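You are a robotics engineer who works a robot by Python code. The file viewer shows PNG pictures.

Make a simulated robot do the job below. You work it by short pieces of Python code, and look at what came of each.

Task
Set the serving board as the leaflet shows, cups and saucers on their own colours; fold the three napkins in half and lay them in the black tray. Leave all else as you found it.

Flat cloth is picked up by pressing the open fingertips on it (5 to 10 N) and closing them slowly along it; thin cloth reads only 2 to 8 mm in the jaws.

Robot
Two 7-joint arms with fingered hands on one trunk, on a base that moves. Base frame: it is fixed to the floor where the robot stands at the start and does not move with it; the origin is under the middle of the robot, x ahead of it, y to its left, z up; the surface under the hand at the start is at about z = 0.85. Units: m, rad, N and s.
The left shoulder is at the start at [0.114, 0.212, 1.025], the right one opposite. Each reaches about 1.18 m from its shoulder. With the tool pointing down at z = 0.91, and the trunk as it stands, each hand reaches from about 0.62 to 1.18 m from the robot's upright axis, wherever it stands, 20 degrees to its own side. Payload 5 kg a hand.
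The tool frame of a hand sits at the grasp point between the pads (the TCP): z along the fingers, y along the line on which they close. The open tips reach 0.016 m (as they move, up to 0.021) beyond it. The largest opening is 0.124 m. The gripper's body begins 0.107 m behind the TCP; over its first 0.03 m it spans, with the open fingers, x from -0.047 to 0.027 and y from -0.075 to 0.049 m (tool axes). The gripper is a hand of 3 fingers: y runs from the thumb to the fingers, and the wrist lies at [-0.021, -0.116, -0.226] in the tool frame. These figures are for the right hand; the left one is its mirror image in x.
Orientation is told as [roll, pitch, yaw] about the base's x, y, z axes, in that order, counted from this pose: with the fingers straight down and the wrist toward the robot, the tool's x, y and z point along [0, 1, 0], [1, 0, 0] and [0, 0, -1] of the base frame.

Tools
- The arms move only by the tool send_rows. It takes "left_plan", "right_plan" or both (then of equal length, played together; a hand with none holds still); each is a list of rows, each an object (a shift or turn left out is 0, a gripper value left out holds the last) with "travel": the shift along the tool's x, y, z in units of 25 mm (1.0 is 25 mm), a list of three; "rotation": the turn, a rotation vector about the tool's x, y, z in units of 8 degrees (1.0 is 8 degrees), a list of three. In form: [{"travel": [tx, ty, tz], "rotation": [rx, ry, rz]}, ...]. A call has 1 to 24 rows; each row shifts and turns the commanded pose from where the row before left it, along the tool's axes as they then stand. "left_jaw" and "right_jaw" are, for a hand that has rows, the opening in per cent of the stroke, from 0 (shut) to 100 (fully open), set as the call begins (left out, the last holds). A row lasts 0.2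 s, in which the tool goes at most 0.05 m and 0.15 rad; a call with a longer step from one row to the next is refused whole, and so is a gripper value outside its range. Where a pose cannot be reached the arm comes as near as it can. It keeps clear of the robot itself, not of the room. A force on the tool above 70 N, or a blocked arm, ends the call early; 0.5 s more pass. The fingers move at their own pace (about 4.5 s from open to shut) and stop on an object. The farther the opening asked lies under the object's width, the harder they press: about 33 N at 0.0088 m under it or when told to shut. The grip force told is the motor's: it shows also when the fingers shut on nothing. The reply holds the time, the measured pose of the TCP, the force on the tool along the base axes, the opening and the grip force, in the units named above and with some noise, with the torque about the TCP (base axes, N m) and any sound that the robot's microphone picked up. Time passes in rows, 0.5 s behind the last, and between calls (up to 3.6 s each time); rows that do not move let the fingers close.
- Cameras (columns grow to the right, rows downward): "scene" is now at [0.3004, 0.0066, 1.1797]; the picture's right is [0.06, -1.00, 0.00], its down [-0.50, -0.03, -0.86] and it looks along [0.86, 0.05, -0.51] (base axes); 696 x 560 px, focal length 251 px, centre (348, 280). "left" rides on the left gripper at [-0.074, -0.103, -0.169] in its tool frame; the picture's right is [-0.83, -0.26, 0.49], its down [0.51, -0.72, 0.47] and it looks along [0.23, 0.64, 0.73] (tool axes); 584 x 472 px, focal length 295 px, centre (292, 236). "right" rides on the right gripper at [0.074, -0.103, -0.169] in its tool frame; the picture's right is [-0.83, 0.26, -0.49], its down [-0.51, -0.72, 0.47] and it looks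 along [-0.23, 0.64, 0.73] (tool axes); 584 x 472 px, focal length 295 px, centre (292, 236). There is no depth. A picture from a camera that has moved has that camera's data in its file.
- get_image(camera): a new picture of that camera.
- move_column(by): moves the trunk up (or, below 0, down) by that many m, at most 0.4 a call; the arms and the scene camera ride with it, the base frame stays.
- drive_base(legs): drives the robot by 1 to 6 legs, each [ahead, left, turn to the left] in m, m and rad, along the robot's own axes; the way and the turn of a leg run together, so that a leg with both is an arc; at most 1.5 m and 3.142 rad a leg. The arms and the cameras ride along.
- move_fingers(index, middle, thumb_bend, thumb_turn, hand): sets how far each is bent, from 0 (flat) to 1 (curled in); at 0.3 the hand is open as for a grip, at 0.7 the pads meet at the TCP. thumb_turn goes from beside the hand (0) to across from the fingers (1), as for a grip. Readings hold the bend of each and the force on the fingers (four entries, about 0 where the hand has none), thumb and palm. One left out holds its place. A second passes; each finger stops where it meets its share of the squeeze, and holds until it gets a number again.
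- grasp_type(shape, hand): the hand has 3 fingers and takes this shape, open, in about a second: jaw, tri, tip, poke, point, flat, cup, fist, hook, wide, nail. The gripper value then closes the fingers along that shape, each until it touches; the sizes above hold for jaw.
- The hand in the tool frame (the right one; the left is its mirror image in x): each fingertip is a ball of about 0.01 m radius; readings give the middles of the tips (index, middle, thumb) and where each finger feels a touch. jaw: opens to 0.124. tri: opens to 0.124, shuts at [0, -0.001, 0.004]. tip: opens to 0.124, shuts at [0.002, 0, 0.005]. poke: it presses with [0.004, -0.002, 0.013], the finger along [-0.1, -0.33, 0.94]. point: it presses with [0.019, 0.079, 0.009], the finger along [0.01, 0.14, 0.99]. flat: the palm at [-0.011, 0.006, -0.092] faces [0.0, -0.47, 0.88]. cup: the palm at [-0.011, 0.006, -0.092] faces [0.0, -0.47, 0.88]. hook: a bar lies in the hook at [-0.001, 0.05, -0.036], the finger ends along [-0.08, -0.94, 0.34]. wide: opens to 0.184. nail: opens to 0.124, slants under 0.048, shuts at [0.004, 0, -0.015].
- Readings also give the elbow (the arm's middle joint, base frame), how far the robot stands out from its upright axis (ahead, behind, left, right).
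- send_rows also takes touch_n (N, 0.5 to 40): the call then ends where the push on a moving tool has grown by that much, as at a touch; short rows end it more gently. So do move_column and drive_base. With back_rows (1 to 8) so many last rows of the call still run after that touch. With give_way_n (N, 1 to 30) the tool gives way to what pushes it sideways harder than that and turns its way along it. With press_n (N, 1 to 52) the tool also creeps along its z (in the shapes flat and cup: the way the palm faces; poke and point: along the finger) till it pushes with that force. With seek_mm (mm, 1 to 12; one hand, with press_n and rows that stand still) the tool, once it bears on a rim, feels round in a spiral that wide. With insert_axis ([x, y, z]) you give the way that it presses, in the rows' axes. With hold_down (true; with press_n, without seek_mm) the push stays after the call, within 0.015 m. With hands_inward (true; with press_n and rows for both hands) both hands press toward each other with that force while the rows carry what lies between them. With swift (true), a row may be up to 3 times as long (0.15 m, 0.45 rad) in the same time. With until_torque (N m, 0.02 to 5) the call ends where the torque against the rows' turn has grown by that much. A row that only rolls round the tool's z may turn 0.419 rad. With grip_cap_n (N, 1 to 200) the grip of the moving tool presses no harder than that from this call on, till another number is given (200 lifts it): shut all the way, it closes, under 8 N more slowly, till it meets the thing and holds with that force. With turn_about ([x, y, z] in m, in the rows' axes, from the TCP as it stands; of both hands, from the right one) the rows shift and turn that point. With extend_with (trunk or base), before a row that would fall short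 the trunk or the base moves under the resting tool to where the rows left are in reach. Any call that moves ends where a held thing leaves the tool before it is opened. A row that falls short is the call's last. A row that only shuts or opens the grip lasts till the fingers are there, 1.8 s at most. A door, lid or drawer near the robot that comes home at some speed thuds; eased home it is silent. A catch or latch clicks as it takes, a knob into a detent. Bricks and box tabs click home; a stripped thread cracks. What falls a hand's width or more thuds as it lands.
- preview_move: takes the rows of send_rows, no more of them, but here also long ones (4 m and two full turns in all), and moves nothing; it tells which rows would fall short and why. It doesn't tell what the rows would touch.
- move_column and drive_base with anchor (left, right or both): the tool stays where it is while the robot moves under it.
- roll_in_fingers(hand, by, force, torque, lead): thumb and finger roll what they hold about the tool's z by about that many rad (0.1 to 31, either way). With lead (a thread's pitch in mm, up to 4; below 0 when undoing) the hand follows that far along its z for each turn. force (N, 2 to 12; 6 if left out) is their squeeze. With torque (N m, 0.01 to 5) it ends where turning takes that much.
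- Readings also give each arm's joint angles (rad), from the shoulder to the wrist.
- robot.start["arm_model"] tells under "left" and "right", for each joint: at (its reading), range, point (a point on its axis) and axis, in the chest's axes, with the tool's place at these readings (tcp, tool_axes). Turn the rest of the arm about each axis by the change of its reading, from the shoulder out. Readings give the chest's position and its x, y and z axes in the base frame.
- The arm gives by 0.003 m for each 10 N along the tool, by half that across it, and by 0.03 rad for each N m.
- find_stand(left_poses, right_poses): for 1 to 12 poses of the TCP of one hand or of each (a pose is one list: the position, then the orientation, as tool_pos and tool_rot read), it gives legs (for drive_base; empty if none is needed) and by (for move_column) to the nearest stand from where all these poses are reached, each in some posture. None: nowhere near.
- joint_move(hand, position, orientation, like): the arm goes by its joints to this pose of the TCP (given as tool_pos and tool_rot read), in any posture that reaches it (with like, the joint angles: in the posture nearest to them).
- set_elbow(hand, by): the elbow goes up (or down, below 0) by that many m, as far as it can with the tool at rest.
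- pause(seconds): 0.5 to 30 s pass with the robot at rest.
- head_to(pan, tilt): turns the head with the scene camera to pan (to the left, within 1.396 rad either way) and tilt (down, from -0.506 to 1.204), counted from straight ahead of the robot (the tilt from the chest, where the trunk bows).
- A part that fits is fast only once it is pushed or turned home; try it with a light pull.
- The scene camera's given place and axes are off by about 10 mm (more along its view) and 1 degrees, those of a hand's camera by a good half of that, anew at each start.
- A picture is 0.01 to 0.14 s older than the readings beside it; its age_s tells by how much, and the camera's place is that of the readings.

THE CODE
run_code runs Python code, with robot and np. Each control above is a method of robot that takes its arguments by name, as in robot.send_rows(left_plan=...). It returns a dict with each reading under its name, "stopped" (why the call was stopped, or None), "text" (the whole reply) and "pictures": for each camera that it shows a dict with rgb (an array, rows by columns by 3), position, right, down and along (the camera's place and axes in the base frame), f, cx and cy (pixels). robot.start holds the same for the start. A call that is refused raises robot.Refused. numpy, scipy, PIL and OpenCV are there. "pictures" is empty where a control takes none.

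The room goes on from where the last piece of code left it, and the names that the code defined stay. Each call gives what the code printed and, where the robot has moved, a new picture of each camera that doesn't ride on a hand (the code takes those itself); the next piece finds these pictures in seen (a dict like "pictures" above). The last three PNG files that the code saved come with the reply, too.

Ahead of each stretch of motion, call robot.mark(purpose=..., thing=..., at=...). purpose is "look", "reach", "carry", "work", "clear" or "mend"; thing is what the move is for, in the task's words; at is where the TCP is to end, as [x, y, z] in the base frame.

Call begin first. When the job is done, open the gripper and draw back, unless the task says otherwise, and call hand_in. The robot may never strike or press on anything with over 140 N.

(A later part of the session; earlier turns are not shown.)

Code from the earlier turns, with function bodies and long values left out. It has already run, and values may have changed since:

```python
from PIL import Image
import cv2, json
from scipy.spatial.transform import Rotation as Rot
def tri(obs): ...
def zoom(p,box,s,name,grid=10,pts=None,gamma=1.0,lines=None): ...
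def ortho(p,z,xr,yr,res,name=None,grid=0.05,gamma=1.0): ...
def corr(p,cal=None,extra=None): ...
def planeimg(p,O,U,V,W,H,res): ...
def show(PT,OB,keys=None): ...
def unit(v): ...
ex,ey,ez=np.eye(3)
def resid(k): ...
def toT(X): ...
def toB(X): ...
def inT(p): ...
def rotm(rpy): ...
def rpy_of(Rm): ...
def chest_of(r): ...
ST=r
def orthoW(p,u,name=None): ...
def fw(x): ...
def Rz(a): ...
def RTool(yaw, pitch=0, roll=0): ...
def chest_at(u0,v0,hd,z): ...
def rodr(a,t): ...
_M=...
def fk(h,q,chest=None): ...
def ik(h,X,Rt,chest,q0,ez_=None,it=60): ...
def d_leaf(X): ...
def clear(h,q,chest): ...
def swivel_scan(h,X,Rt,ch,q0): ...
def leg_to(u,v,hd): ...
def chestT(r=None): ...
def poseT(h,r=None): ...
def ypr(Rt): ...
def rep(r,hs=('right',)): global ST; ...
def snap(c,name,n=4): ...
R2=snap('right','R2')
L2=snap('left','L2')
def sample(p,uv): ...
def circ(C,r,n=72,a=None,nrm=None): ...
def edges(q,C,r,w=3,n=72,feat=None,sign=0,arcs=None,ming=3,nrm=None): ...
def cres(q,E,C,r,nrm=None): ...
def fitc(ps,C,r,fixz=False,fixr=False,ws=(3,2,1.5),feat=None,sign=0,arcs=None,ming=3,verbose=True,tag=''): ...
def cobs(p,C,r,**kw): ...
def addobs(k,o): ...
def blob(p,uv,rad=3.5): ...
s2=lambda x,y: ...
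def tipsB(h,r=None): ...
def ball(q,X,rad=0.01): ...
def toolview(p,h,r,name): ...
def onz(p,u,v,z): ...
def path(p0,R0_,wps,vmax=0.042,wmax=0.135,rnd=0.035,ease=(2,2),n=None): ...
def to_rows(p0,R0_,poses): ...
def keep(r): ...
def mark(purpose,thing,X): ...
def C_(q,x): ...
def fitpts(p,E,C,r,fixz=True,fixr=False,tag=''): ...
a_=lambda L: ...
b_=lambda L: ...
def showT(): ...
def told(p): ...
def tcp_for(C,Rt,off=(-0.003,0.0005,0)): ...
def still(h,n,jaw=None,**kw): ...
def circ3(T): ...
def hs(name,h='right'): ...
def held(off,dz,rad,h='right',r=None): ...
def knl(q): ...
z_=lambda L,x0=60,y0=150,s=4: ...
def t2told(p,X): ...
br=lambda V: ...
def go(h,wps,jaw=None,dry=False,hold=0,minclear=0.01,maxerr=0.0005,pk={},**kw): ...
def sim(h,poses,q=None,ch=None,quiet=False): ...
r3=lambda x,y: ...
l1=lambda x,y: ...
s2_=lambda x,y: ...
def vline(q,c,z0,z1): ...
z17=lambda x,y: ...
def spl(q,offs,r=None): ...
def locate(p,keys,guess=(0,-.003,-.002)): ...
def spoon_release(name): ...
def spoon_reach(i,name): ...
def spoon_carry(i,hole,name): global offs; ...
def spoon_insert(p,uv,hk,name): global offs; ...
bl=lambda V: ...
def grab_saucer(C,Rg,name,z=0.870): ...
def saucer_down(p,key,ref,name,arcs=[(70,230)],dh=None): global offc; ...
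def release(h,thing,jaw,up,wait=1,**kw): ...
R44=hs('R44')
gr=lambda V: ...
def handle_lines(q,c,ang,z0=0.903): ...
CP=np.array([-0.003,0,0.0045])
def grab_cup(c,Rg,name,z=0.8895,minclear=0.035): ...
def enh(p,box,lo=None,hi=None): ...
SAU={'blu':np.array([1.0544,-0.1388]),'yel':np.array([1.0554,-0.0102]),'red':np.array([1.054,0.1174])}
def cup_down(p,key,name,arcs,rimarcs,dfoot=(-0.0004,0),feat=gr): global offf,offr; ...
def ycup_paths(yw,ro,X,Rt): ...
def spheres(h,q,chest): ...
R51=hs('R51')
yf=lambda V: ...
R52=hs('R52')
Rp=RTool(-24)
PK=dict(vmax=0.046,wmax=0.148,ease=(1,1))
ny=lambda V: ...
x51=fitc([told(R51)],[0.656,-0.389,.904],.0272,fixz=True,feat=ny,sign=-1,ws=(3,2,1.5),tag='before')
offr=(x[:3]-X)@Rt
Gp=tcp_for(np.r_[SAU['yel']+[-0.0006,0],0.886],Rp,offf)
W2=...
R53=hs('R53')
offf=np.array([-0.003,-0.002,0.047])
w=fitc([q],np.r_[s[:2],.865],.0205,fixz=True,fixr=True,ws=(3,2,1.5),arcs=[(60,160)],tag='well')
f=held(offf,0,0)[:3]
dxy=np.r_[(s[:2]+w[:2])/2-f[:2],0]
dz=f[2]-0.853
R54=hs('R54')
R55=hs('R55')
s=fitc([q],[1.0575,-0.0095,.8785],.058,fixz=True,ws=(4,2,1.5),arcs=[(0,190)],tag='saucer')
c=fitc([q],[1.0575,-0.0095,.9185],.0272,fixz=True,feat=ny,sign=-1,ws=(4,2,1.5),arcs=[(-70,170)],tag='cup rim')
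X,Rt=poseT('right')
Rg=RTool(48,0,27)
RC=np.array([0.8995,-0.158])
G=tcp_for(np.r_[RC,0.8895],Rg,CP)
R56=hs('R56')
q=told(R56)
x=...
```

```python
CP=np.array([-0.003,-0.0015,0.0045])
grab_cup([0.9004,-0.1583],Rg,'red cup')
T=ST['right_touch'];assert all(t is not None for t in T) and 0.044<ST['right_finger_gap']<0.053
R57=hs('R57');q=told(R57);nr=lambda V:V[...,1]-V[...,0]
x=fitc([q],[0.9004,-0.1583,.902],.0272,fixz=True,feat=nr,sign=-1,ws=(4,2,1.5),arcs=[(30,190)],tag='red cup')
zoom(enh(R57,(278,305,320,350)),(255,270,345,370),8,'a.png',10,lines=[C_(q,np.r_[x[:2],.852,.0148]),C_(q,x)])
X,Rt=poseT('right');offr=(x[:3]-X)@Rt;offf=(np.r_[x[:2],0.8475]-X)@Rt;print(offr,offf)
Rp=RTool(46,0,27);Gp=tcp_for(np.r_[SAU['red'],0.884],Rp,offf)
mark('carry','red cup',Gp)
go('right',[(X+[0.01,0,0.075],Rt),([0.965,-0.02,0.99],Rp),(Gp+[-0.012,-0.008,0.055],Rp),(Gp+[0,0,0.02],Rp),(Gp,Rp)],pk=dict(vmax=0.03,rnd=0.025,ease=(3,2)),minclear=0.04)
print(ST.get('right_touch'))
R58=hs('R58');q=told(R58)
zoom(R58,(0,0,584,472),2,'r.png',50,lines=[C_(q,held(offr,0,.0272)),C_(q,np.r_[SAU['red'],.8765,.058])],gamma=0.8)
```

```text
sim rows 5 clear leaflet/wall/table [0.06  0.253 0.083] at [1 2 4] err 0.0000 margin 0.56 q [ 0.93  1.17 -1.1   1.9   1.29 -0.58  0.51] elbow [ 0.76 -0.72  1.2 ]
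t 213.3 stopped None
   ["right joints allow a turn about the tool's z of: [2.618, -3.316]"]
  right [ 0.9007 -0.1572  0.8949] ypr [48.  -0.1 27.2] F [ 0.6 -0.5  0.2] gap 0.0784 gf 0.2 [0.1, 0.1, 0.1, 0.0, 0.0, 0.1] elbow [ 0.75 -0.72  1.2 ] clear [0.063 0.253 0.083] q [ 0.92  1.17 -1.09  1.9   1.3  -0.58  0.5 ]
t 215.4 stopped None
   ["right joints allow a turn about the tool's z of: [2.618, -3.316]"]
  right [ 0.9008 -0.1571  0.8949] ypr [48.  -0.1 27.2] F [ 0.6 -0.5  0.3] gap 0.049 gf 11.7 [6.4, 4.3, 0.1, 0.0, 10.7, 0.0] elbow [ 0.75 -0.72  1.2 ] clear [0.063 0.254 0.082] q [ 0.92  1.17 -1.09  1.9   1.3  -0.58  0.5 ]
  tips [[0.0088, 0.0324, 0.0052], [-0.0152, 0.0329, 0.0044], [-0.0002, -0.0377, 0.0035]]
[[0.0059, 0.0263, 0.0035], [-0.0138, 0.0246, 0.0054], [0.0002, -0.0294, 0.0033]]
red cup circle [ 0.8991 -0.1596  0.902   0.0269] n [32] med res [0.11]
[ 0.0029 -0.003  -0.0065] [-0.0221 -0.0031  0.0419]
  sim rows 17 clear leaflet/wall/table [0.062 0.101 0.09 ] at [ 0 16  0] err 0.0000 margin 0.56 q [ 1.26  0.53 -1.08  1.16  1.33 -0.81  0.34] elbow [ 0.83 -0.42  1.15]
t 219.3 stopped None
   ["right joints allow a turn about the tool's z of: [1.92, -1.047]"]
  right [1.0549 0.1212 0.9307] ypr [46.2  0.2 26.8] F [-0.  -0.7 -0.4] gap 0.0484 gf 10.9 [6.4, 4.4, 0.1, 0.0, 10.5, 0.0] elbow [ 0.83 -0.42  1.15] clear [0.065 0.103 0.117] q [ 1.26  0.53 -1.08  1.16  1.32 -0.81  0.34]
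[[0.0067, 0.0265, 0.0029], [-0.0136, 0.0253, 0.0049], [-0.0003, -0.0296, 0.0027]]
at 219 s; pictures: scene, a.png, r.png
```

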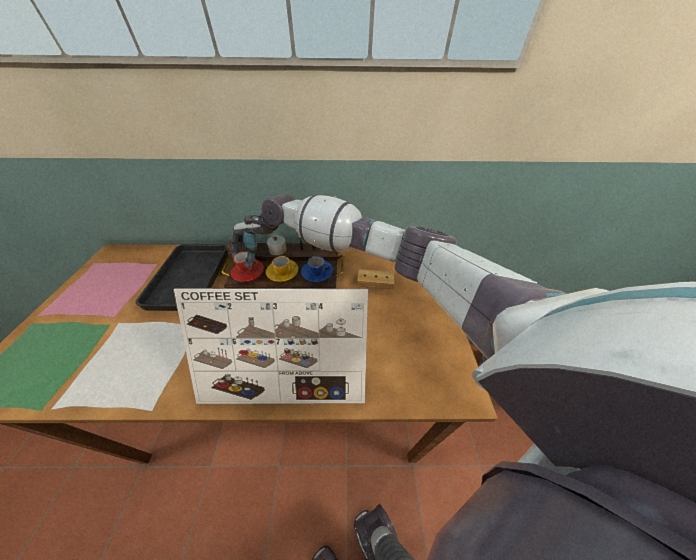

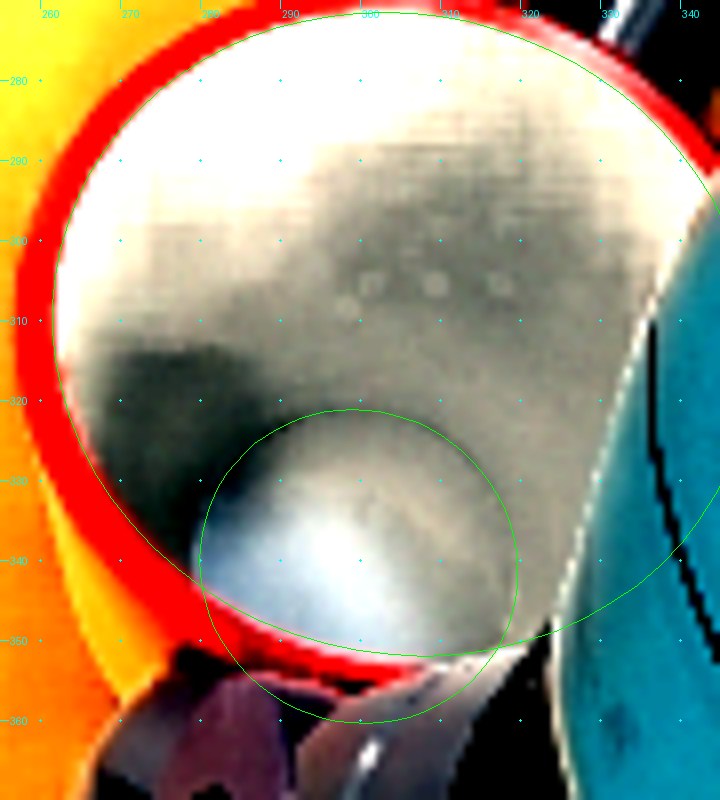

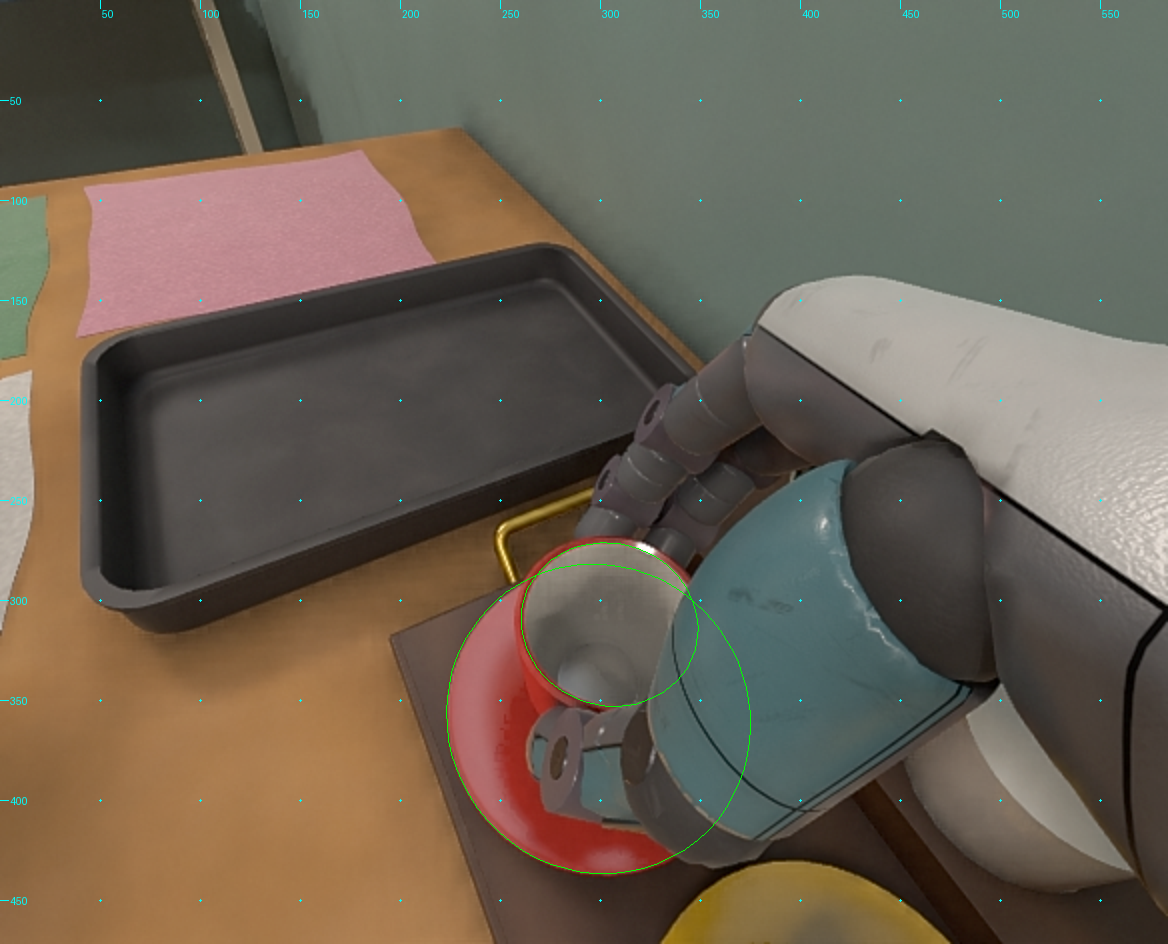

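```python
cup_down(R58,'red','red cup',[(125,280)],[(70,190)],dfoot=(-0.0006,-0.0006),feat=nr)
z=held(offf,0,0)[2];assert z<0.8645,z
release('right','red cup',62,0.055,wait=2)
R59=hs('R59');q=told(R59)
s=fitc([q],np.r_[SAU['red'],.8765],.058,fixz=True,ws=(3,2,1.5),arcs=[(100,270)],tag='saucer')
c=fitc([q],np.r_[SAU['red'],.9165],.0272,fixz=True,feat=nr,sign=-1,ws=(4,2,1.5),arcs=[(0,220)],tag='cup rim')
zoom(R59,(0,0,584,472),2,'r.png',50,lines=[C_(q,c),C_(q,s)],gamma=0.8)
S59=snap('scene','S59',10);zoom(S59,(215,225,350,295),10,'s.png',0,gamma=0.8)
zoom(R56,(230,0,584,300),4,'a.png',0,gamma=0.8)
```

```text
saucer circle [1.054  0.1167 0.8765 0.0578] n [28] med res [0.13]
cup rim circle [1.0537 0.1186 0.9378 0.0271] n [25] med res [0.07]
pred [1.0531 0.1188 0.9378 0.0272]
shift [ 0.0009 -0.0012  0.    ]
  sim rows 8 clear leaflet/wall/table [0.057 0.101 0.088] at [7 4 7] err 0.0000 margin 0.91 q [ 1.23  0.51 -1.08  1.12  1.33 -0.78  0.3 ] elbow [ 0.82 -0.42  1.14]
t 221.3 stopped stopped in row 8 (right hand): the force on the tool changed by as much as was asked; the commanded pose now lies on the row's line, as far along as the tool got
   ["right joints allow a turn about the tool's z of: [1.92, -1.047]", "stopped in row 8 (right hand): the force on the tool changed by as much as was asked; the commanded pose now lies on the row's line, as far along as the tool got"]
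  right [1.0568 0.1189 0.909 ] ypr [46.2  0.2 26.7] F [ 0.4 -1.2  1.2] gap 0.0484 gf 10.8 [6.5, 4.6, 0.0, 0.0, 11.0, 0.0] elbow [ 0.83 -0.42  1.14] clear [0.06  0.101 0.096] q [ 1.24  0.52 -1.08  1.13  1.32 -0.79  0.31]
foot [1.0551 0.1156 0.8616 0.    ] [[0.0055, 0.0256, 0.0033], [-0.0136, 0.0251, 0.0054], [0.0013, -0.0298, 0.0043]]
t 224.2 stopped None
   ["right joints allow a turn about the tool's z of: [2.094, -1.047]"]
  right [1.0568 0.1183 0.9629] ypr [46.1  0.2 26.7] F [ 0.4 -0.7  0. ] gap 0.0766 gf 0.1 [0.0, 0.0, 0.0, 0.0, 0.0, 0.1] elbow [ 0.83 -0.43  1.16] clear [0.073 0.1   0.15 ] q [ 1.28  0.54 -1.06  1.2   1.31 -0.86  0.37]
saucer circle [1.054  0.1166 0.8765 0.0576] n [33] med res [0.1]
cup rim circle [1.0546 0.1158 0.9165 0.0271] n [43] med res [0.08]
at 224 s; pictures: scene, r.png, s.png, a.png
```

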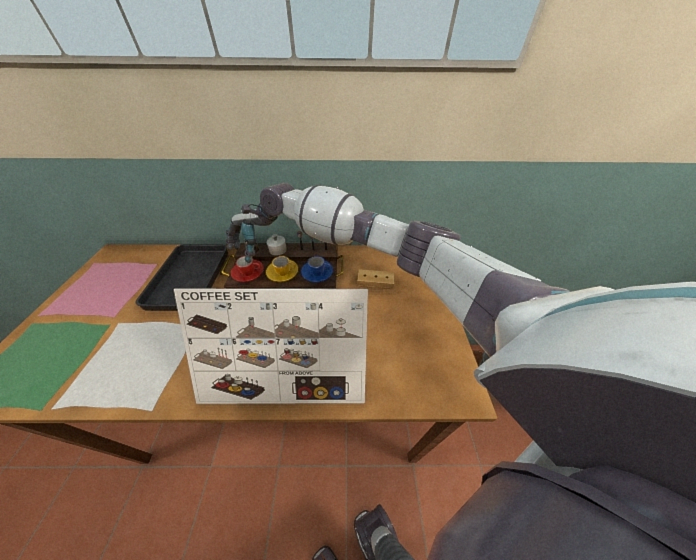

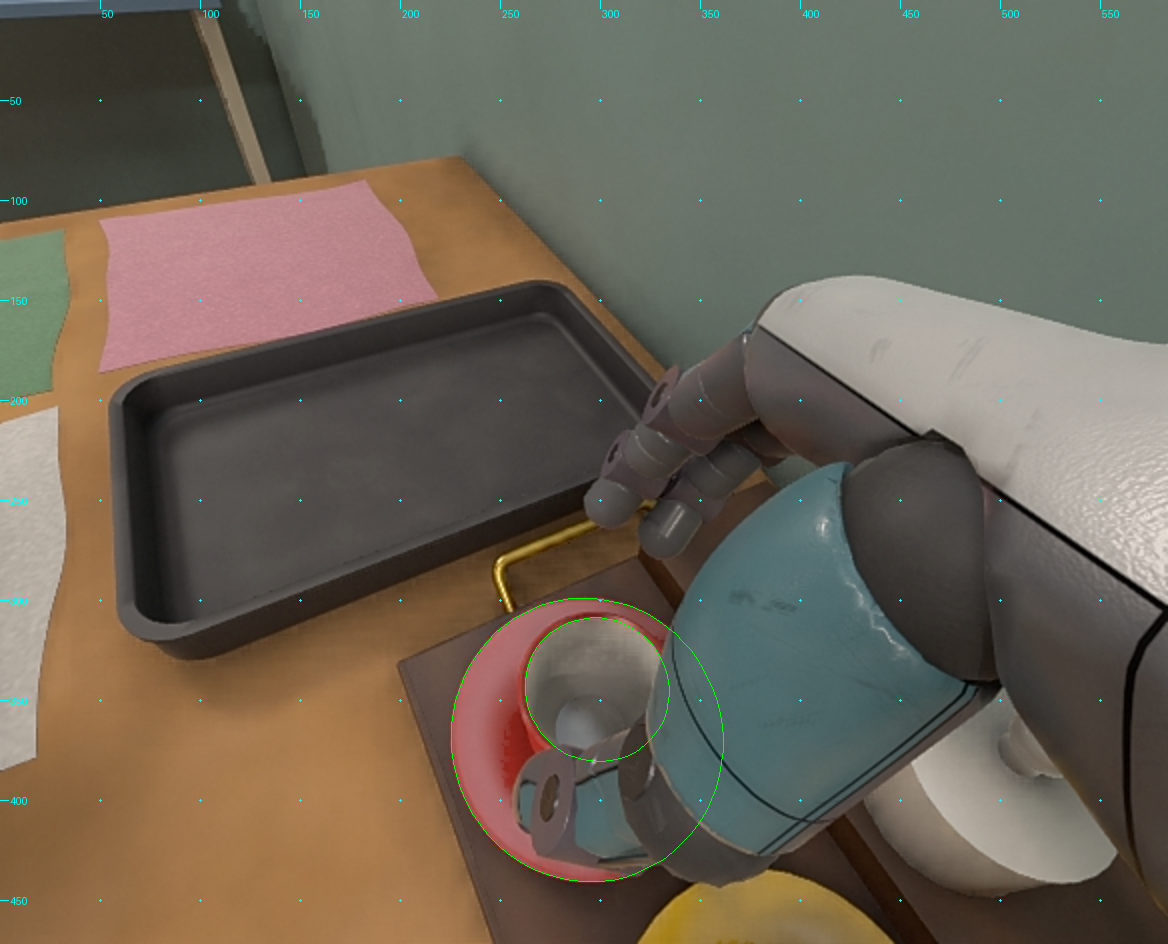

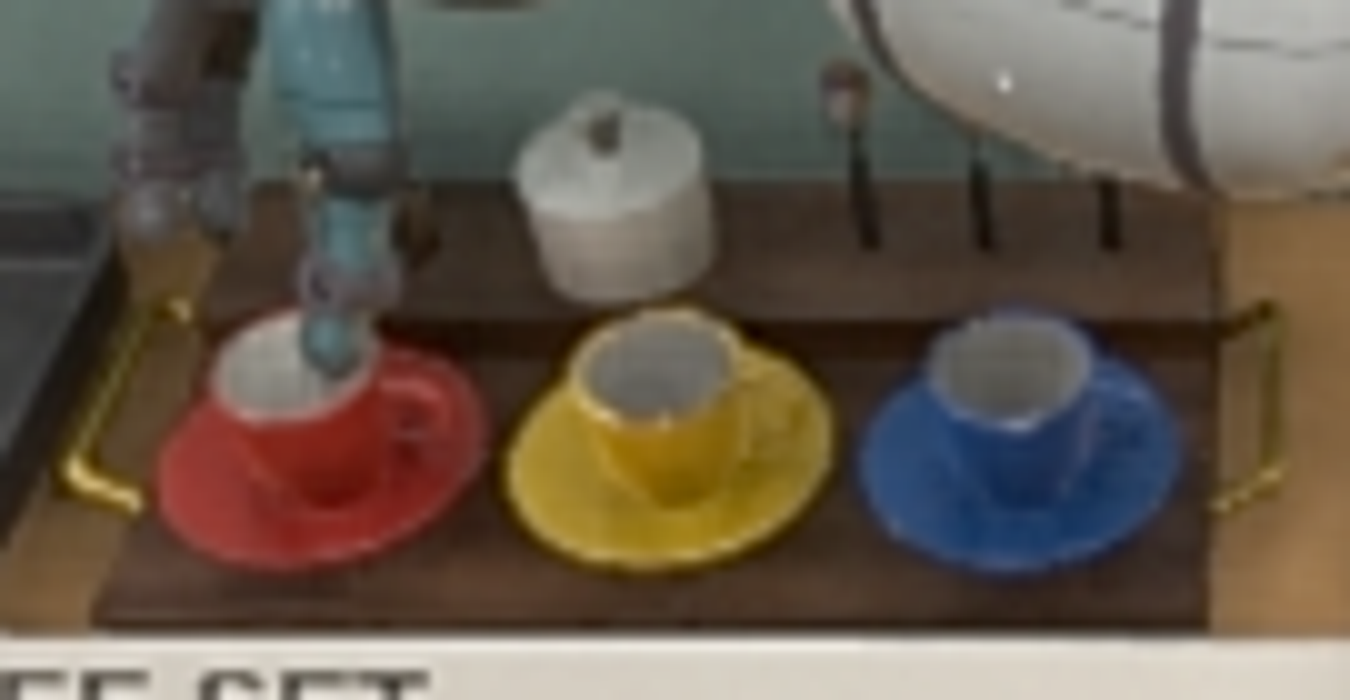

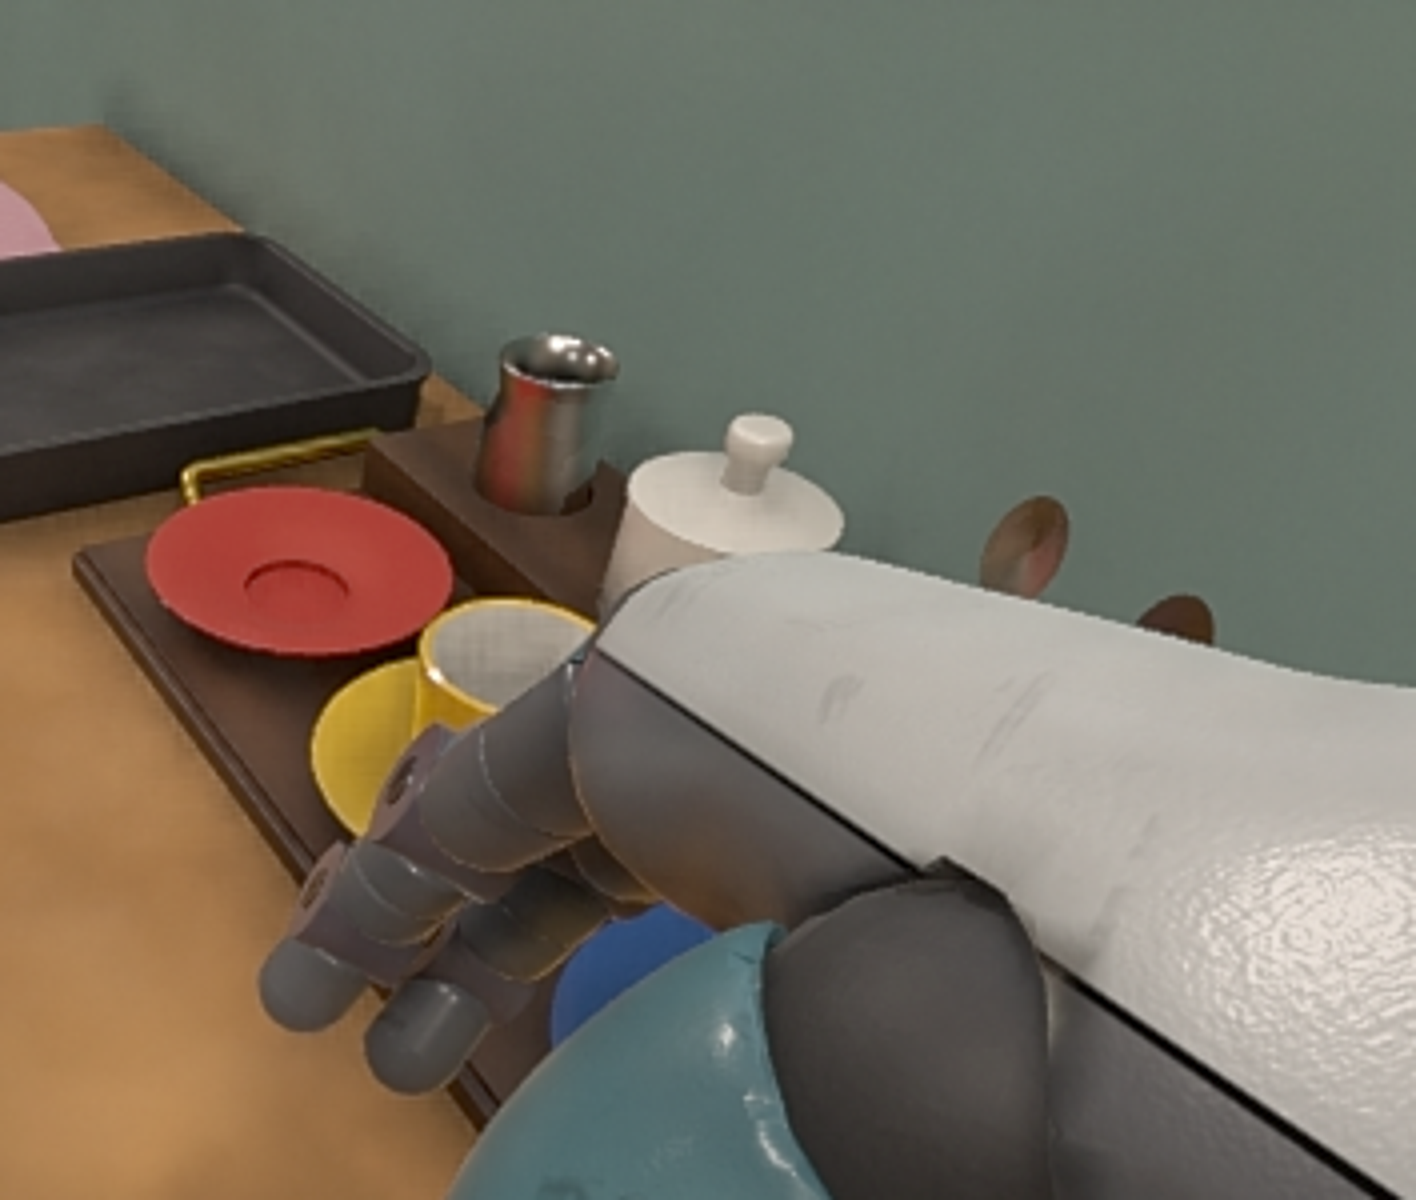

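```python
for k,ft in [('red',nr),('yel',ny),('blu',lambda V:V[...,0]-V[...,2])]:
    s=fitc([S59],np.r_[SAU[k]+[0,.003],.8785],.058,fixz=True,ws=(2,1.5),arcs=[(80,280)],verbose=False)
    c=fitc([S59],np.r_[SAU[k]+[0,.003],.9185],.0272,fixz=True,feat=ft,sign=-1,ws=(2,1.5),arcs=[(60,280)] if k=='red' else None,verbose=False);print(k,s,c,(c-s)[:2])
# tray
for nm,pts in {'rim inner corner FL':[(R44,118/2,52/2),(R59,128/2,390/2)],}.items(): print(nm,tri([(inT(p),u,v) for p,u,v in pts]))
ims=[]
for p,z in [(L2,0.879),(R2,0.879),(R44,0.879),(R59,0.879)]:
    q=inT(p);im,ok=planeimg(q,np.array([1.25,0.5,z]),-ey,-ex,300,420,0.001);im=(255*(im/255.)**0.7).astype(np.uint8)
    for u in np.arange(0.85,1.25,0.05):
        for v in np.arange(0.2,0.5,0.05): cv2.circle(im,(int(round((0.5-v)*1000)),int(round((1.25-u)*1000))),1,(0,255,255),-1)
    ims.append(im)
Image.fromarray(np.hstack(ims)).resize((1680,588),Image.BICUBIC).save('a.png')
ortho(inT(L2),0.849,(0.52,1.27),(0.15,0.82),0.0007,'o.png',0.05,gamma=0.8);
```

```text
red [1.0538 0.1202 0.8785 0.0587] [1.0539 0.1194 0.9185 0.025 ] [ 0.0001 -0.0008]
yel [ 1.0547 -0.0073  0.8785  0.0587] [ 1.0531 -0.0102  0.9185  0.0249] [-0.0016 -0.0029]
blu [ 1.0543 -0.1357  0.8785  0.0587] [ 1.0538 -0.1359  0.9185  0.0243] [-0.0005 -0.0002]
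rim inner corner FL (array([0.8876, 0.4471, 0.8594]), [[-0.2, -0.4], [0.2, 0.2]])
at 224 s; pictures: a.png, o.png
```

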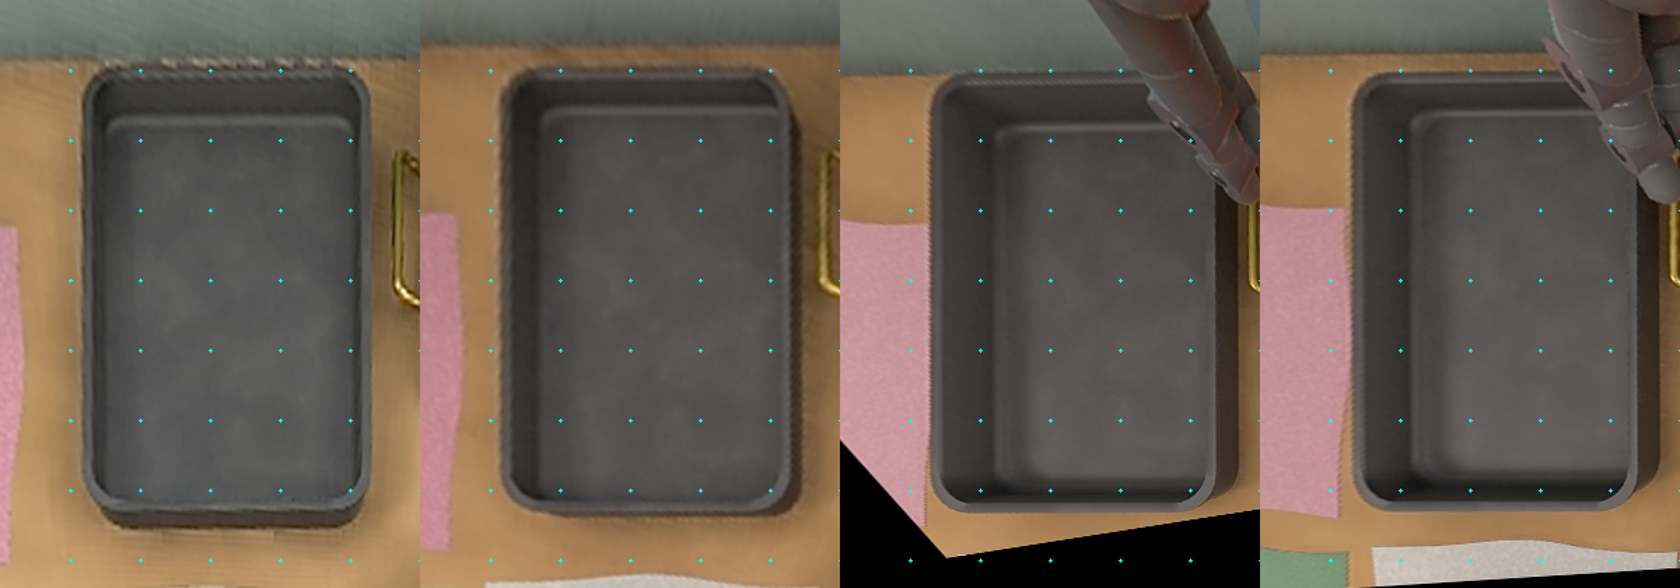

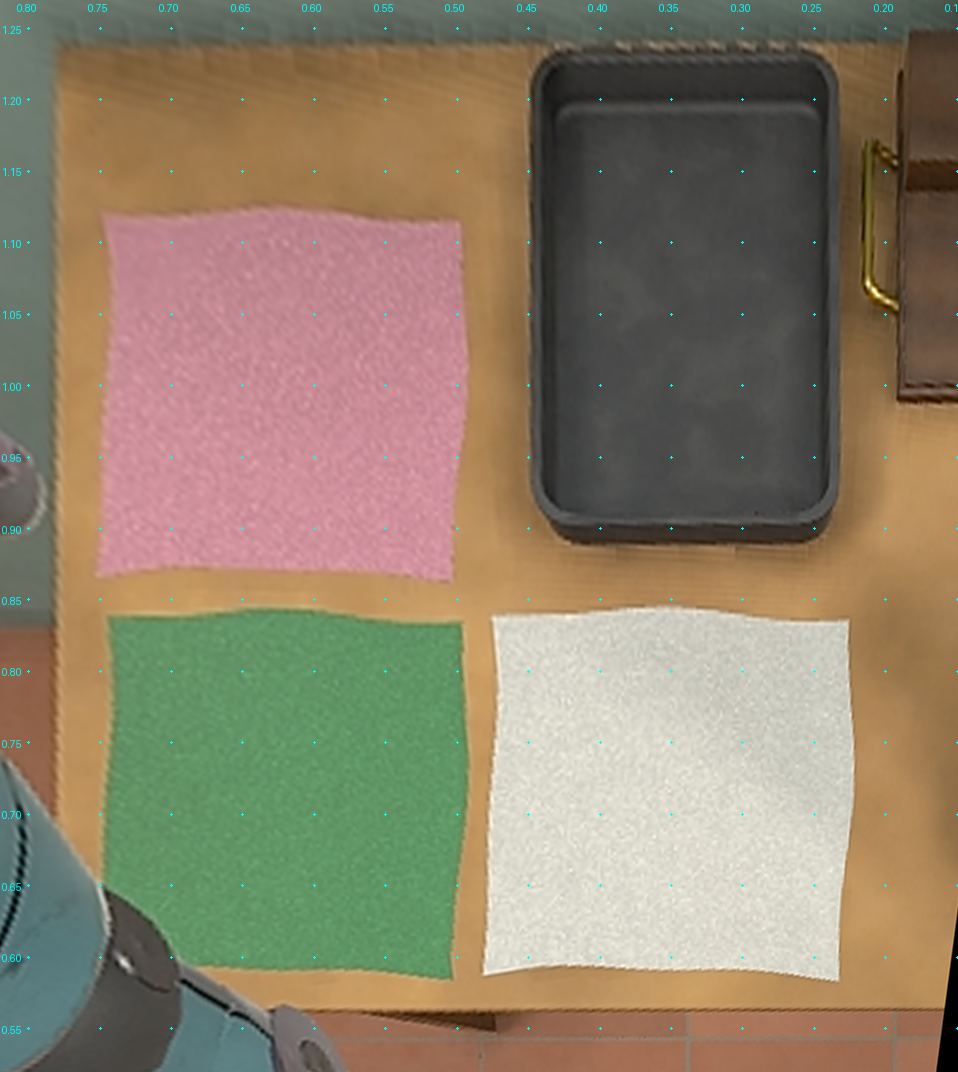

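```python
import inspect
pS=snap('scene','S_chk',6);pR=hs('R_chk');pL=snap('left','L_chk')
Image.fromarray(pS['rgb']).resize((1392,1120),Image.BICUBIC).save('a.png')
Image.fromarray(pR['rgb']).resize((1168,944),Image.BICUBIC).save('b.png')
Image.fromarray(pL['rgb']).resize((1168,944),Image.BICUBIC).save('c.png')
```

```text
at 224 s; pictures: a.png, b.png, c.png
```

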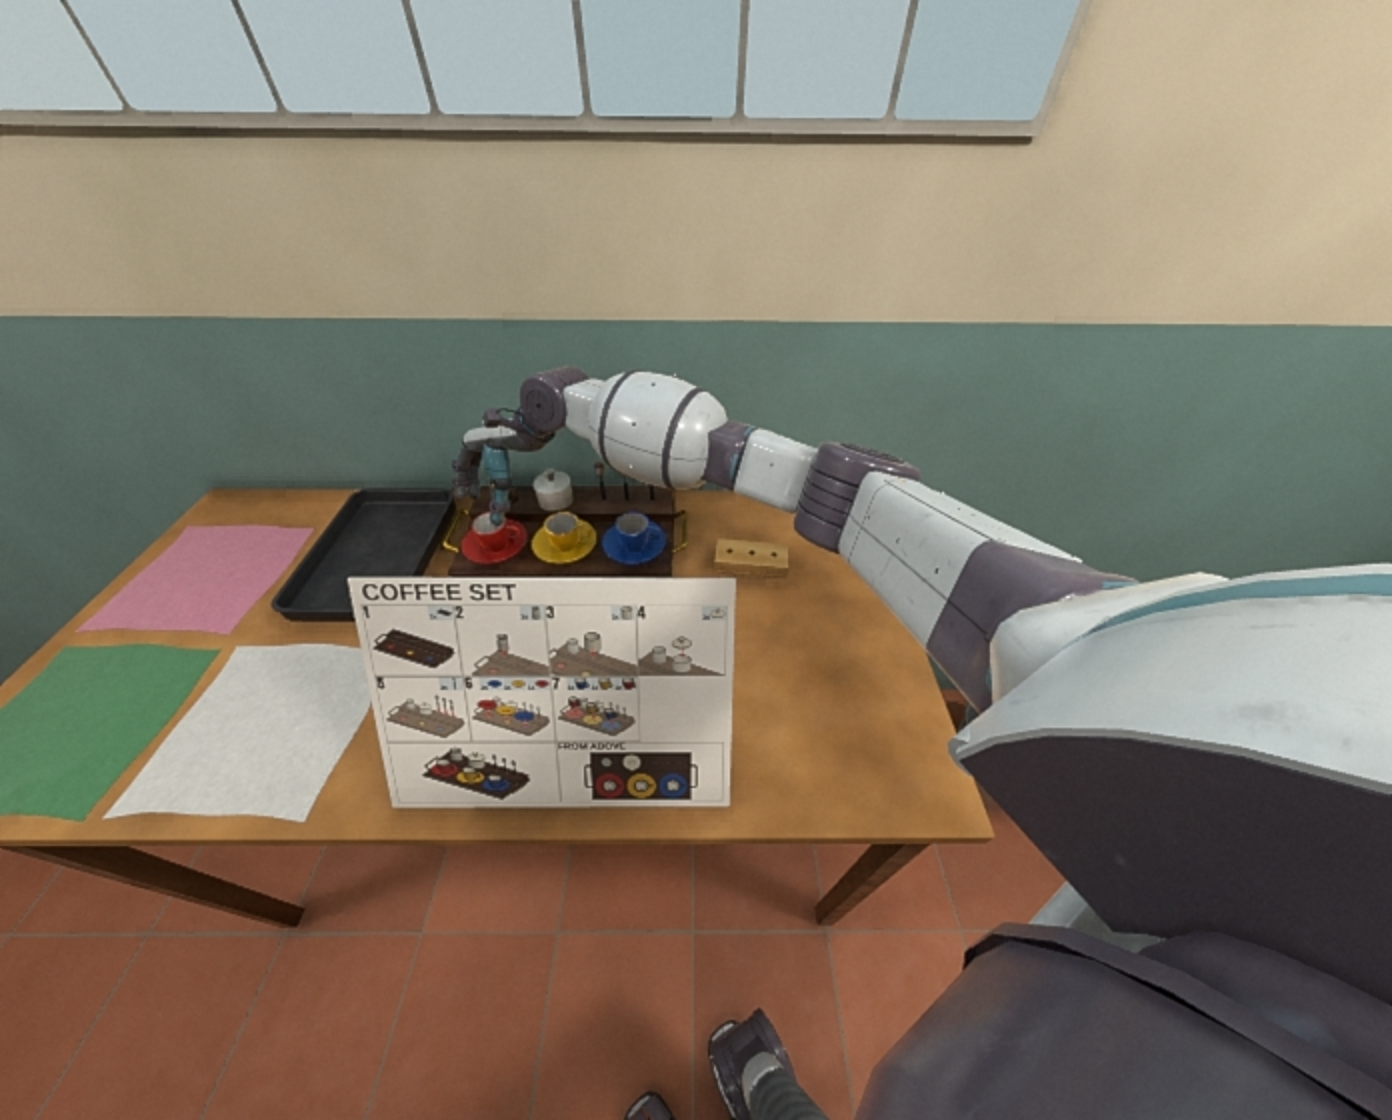

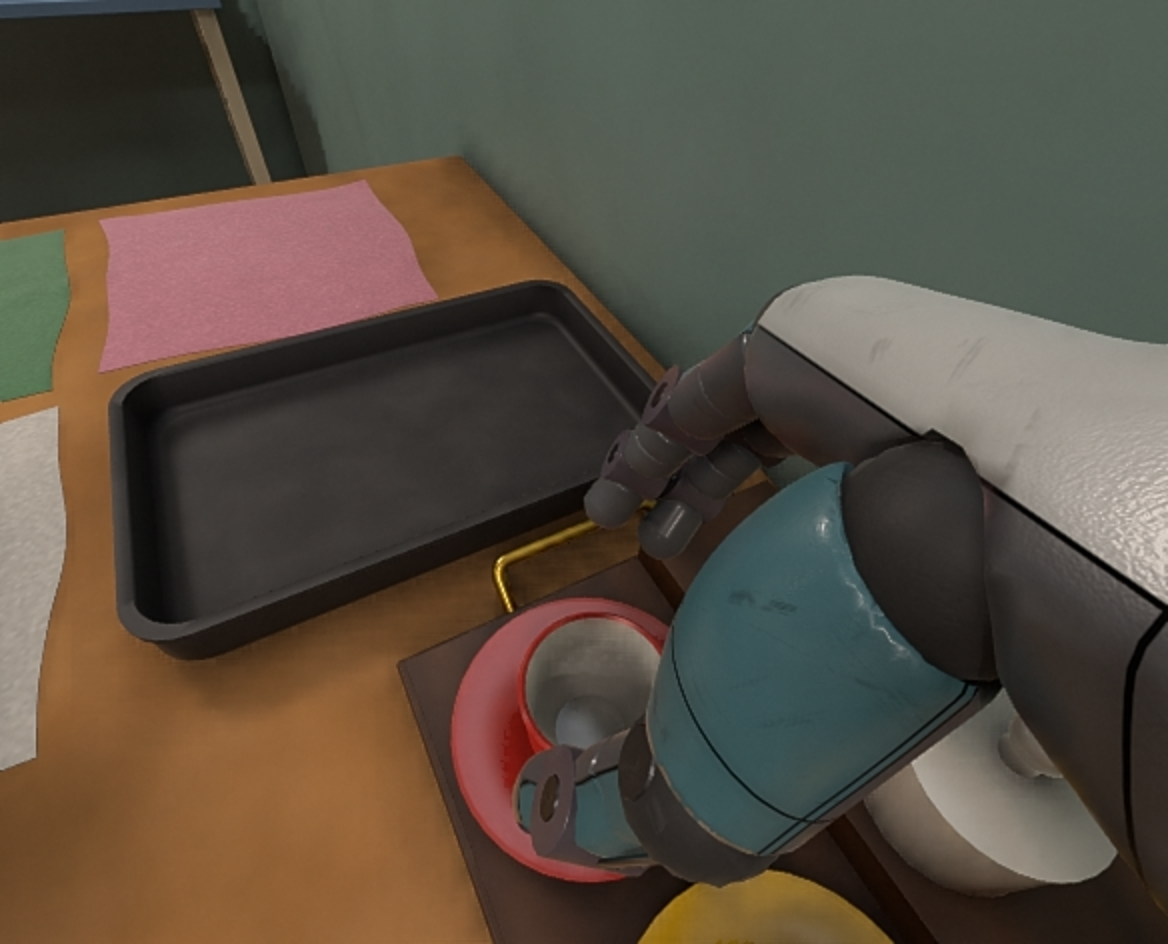

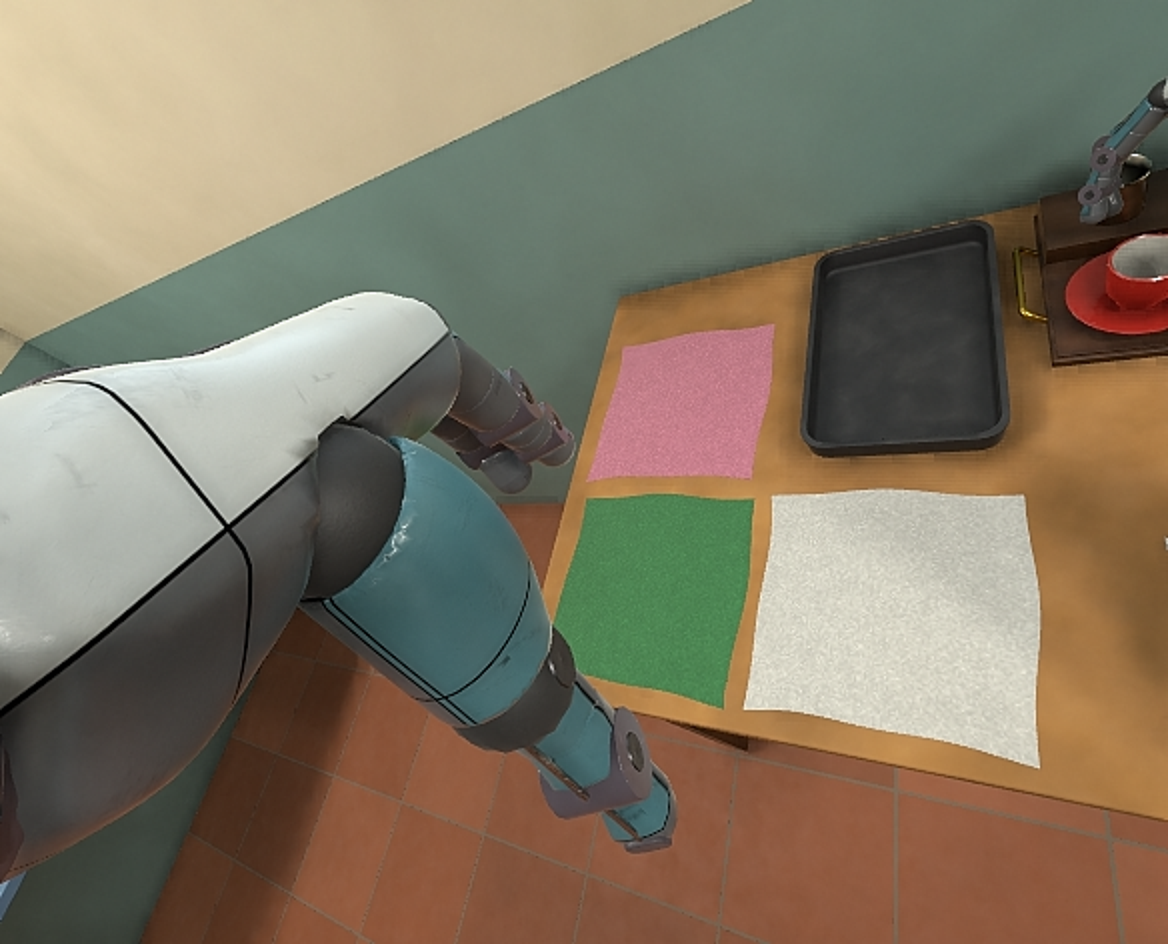

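```python
import time
print({h:_M[h][5].round(2).tolist() for h in('left','right')})
NAP={'white':((0.611,0.3567),(0.811,0.351)),'green':((0.613,0.626),(0.811,0.621)),'pink':((0.89,0.627),(1.092,0.623))}
def Rlean(yaw,lean): # lean>0: hand top toward -v
    return Rot.from_euler('x',lean,degrees=True).as_matrix()@RTool(yaw)
def keyseq(which,yaw,lean=25):
    S=[];i=which;ut=(0.943,1.143)[i]
    for n in('white','pink','green'):
        p=NAP[n][i]
        S+=[((*p,0.95),Rlean(yaw,0)),((*p,0.863),Rlean(yaw,0)),((*p,1.0),Rlean(yaw,0))]
        if lean>=0:S+=[((ut,0.41,0.99),Rlean(yaw,0)),((ut,0.30,0.875),Rlean(yaw,lean)),((ut,0.28,0.95),Rlean(yaw,lean))]
        else:S+=[((ut,0.27,0.99),Rlean(yaw,0)),((ut,0.38,0.875),Rlean(yaw,lean)),((ut,0.40,0.95),Rlean(yaw,lean))]
    return [(np.array(a),b) for a,b in S]
def evalarm(h,which,yaw,ch,lean=25,q0=None):
    S=keyseq(which,yaw,lean);rg=_M[h][5]
    q=np.array(ST['right_joint angles'])*1.0 if q0 is None else q0
    Q=[];er=0;mg=9;cl=[]
    q,e=ik(h,*S[0],ch,q,None,60)
    for X,Rt in S:
        q,e=ik(h,X,Rt,ch,q,None,25);Q.append(q);er=max(er,e);mg=min(mg,np.min(np.minimum(q-rg[:,0],rg[:,1]-q)));cl.append(clear(h,q,ch))
        if er>0.003:return None
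    return np.array(Q),mg,np.min(cl,0)
t0=time.time();res=[]
for near in('right','left'):
  far='left' if near=='right' else 'right'
  for hd in((-40,-25,-10) if near=='right' else(10,25,40)):
    for v0 in(0.3,0.45,0.6,0.75):
      for z in(1.15,1.25,1.35):
        ch=chest_at(0.26,v0,hd,z);out={}
        for h,w in((near,0),(far,1)):
            for yaw in(90,-90):
                e=evalarm(h,w,yaw,ch,25,np.array(ST[h+'_joint angles']))
                if e is not None: out[h,yaw]=e
        if any(k[0]=='left' for k in out) and any(k[0]=='right' for k in out):
            print(near,'near hd',hd,'v0',v0,'z',z,{k:(round(e[1],2),e[2].round(2).tolist()) for k,e in out.items()})
print(time.time()-t0)
```

```text
{'left': [[-1.15, 2.97], [-0.4, 2.57], [-2.57, 2.57], [0.03, 2.51], [-2.86, 2.86], [-2.01, 2.01], [-3.0, 3.0]], 'right': [[-1.15, 2.97], [-0.4, 2.57], [-2.57, 2.57], [0.03, 2.51], [-2.86, 2.86], [-2.01, 2.01], [-3.0, 3.0]]}
right near hd -40 v0 0.6 z 1.15 {('right', 90): (np.float64(0.16), [-0.06, 0.21, -0.0]), ('left', -90): (np.float64(0.05), [0.16, 0.0, -0.04])}
right near hd -40 v0 0.75 z 1.15 {('right', 90): (np.float64(0.12), [-0.06, 0.22, 0.0]), ('left', -90): (np.float64(0.09), [0.16, 0.0, -0.06])}
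right near hd -25 v0 0.45 z 1.15 {('right', 90): (np.float64(0.08), [-0.08, 0.21, -0.03]), ('left', -90): (np.float64(0.18), [0.16, 0.01, -0.04])}
right near hd -25 v0 0.45 z 1.25 {('right', 90): (np.float64(0.13), [-0.06, 0.21, 0.04]), ('left', -90): (np.float64(0.22), [0.16, 0.01, 0.04])}
right near hd -25 v0 0.45 z 1.35 {('right', 90): (np.float64(0.22), [-0.07, 0.21, 0.04]), ('left', -90): (np.float64(0.31), [0.16, 0.01, 0.05])}
right near hd -25 v0 0.6 z 1.15 {('right', 90): (np.float64(0.13), [-0.06, 0.21, 0.0]), ('left', -90): (np.float64(0.13), [0.16, 0.01, -0.07])}
right near hd -25 v0 0.6 z 1.25 {('right', 90): (np.float64(0.18), [-0.07, 0.21, 0.04]), ('left', -90): (np.float64(0.19), [0.16, 0.01, 0.01])}
right near hd -10 v0 0.3 z 1.25 {('right', 90): (np.float64(0.08), [-0.08, 0.2, 0.04]), ('left', -90): (np.float64(0.3), [0.16, 0.01, 0.04])}
right near hd -10 v0 0.3 z 1.35 {('right', 90): (np.float64(0.17), [-0.06, 0.21, 0.04]), ('left', -90): (np.float64(0.41), [0.16, 0.01, 0.05])}
right near hd -10 v0 0.45 z 1.25 {('right', 90): (np.float64(0.0), [-0.08, 0.21, 0.04]), ('left', -90): (np.float64(0.32), [0.16, 0.01, 0.0])}
left near hd 10 v0 0.3 z 1.25 {('left', -90): (np.float64(0.0), [0.16, 0.2, -0.02]), ('right', 90): (np.float64(0.35), [-0.07, 0.01, 0.04])}
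left near hd 10 v0 0.3 z 1.35 {('left', -90): (np.float64(0.11), [0.16, 0.21, 0.05]), ('right', 90): (np.float64(0.14), [-0.08, 0.01, 0.04])}
left near hd 10 v0 0.45 z 1.25 {('left', -90): (np.float64(0.02), [0.16, 0.2, -0.04]), ('right', 90): (np.float64(0.3), [-0.08, 0.01, 0.04])}
left near hd 10 v0 0.45 z 1.35 {('left', -90): (np.float64(0.12), [0.16, 0.21, 0.04]), ('right', 90): (np.float64(0.41), [-0.07, 0.02, 0.04])}
left near hd 25 v0 0.3 z 1.15 {('left', -90): (np.float64(0.09), [0.16, 0.2, -0.11]), ('right', 90): (np.float64(0.15), [-0.08, 0.01, 0.04])}
left near hd 25 v0 0.3 z 1.25 {('left', -90): (np.float64(0.14), [0.16, 0.21, -0.04]), ('right', 90): (np.float64(0.21), [-0.06, 0.01, 0.04])}
left near hd 25 v0 0.3 z 1.35 {('left', -90): (np.float64(0.23), [0.16, 0.21, 0.05]), ('right', 90): (np.float64(0.32), [-0.08, 0.01, 0.04])}
4.737625360488892
at 224 s; pictures: none, as the robot has not moved
```

```python
t0=time.time()
def scan(cands,leans,show=0.015):
  for (u0,v0,hd,z,near) in cands:
    far='left' if near=='right' else 'right'
    for lean in leans:
        ch=chest_at(u0,v0,hd,z);out={}
        for h,w in((near,0),(far,1)):
            for yaw in(90,-90):
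                best=None
                for q0 in(np.array(ST[h+'_joint angles']),np.array([0.6,0.6,-0.8,1.5,1.0,-0.8,0])):
                    e=evalarm(h,w,yaw,ch,lean,q0)
                    if e is not None and (best is None or min(e[2].min(),e[1]/4)>min(best[2].min(),best[1]/4)):best=e
                if best is not None and best[2][0]>show and best[2][1]>-0.01 and best[2][2]>0: out[h,yaw]=best
        if any(k[0]=='left' for k in out) and any(k[0]=='right' for k in out):
            print(near,'near',(u0,v0,hd,z),'lean',lean,{k:(float(round(e[1],2)),e[2].round(2).tolist()) for k,e in out.items()})
C=[(0.26,v0,hd,z,'right') for hd in(-40,-30,-20,-10) for v0 in(0.35,0.45,0.55,0.65) for z in(1.25,1.35)]
C+=[(0.26,v0,hd,z,'left') for hd in(10,20,30) for v0 in(0.25,0.35,0.45) for z in(1.25,1.35)]
scan(C,(-25,))
C=[(u0,v0,hd,z,'right') for u0,v0 in((0.3,0.85),(0.4,1.0),(0.55,1.08),(0.7,1.08),(0.85,1.08)) for hd in(-45,-60,-75,-90) for z in(1.25,1.35)]
print('side');scan(C,(25,-25))
print(time.time()-t0)
```

```text
right near (0.26, 0.65, -40, 1.35) lean -25 {('right', 90): (0.24, [0.02, 0.22, 0.05]), ('left', -90): (0.19, [0.16, 0.01, 0.04])}
side
18.274086952209473
at 224 s; pictures: none, as the robot has not moved
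```

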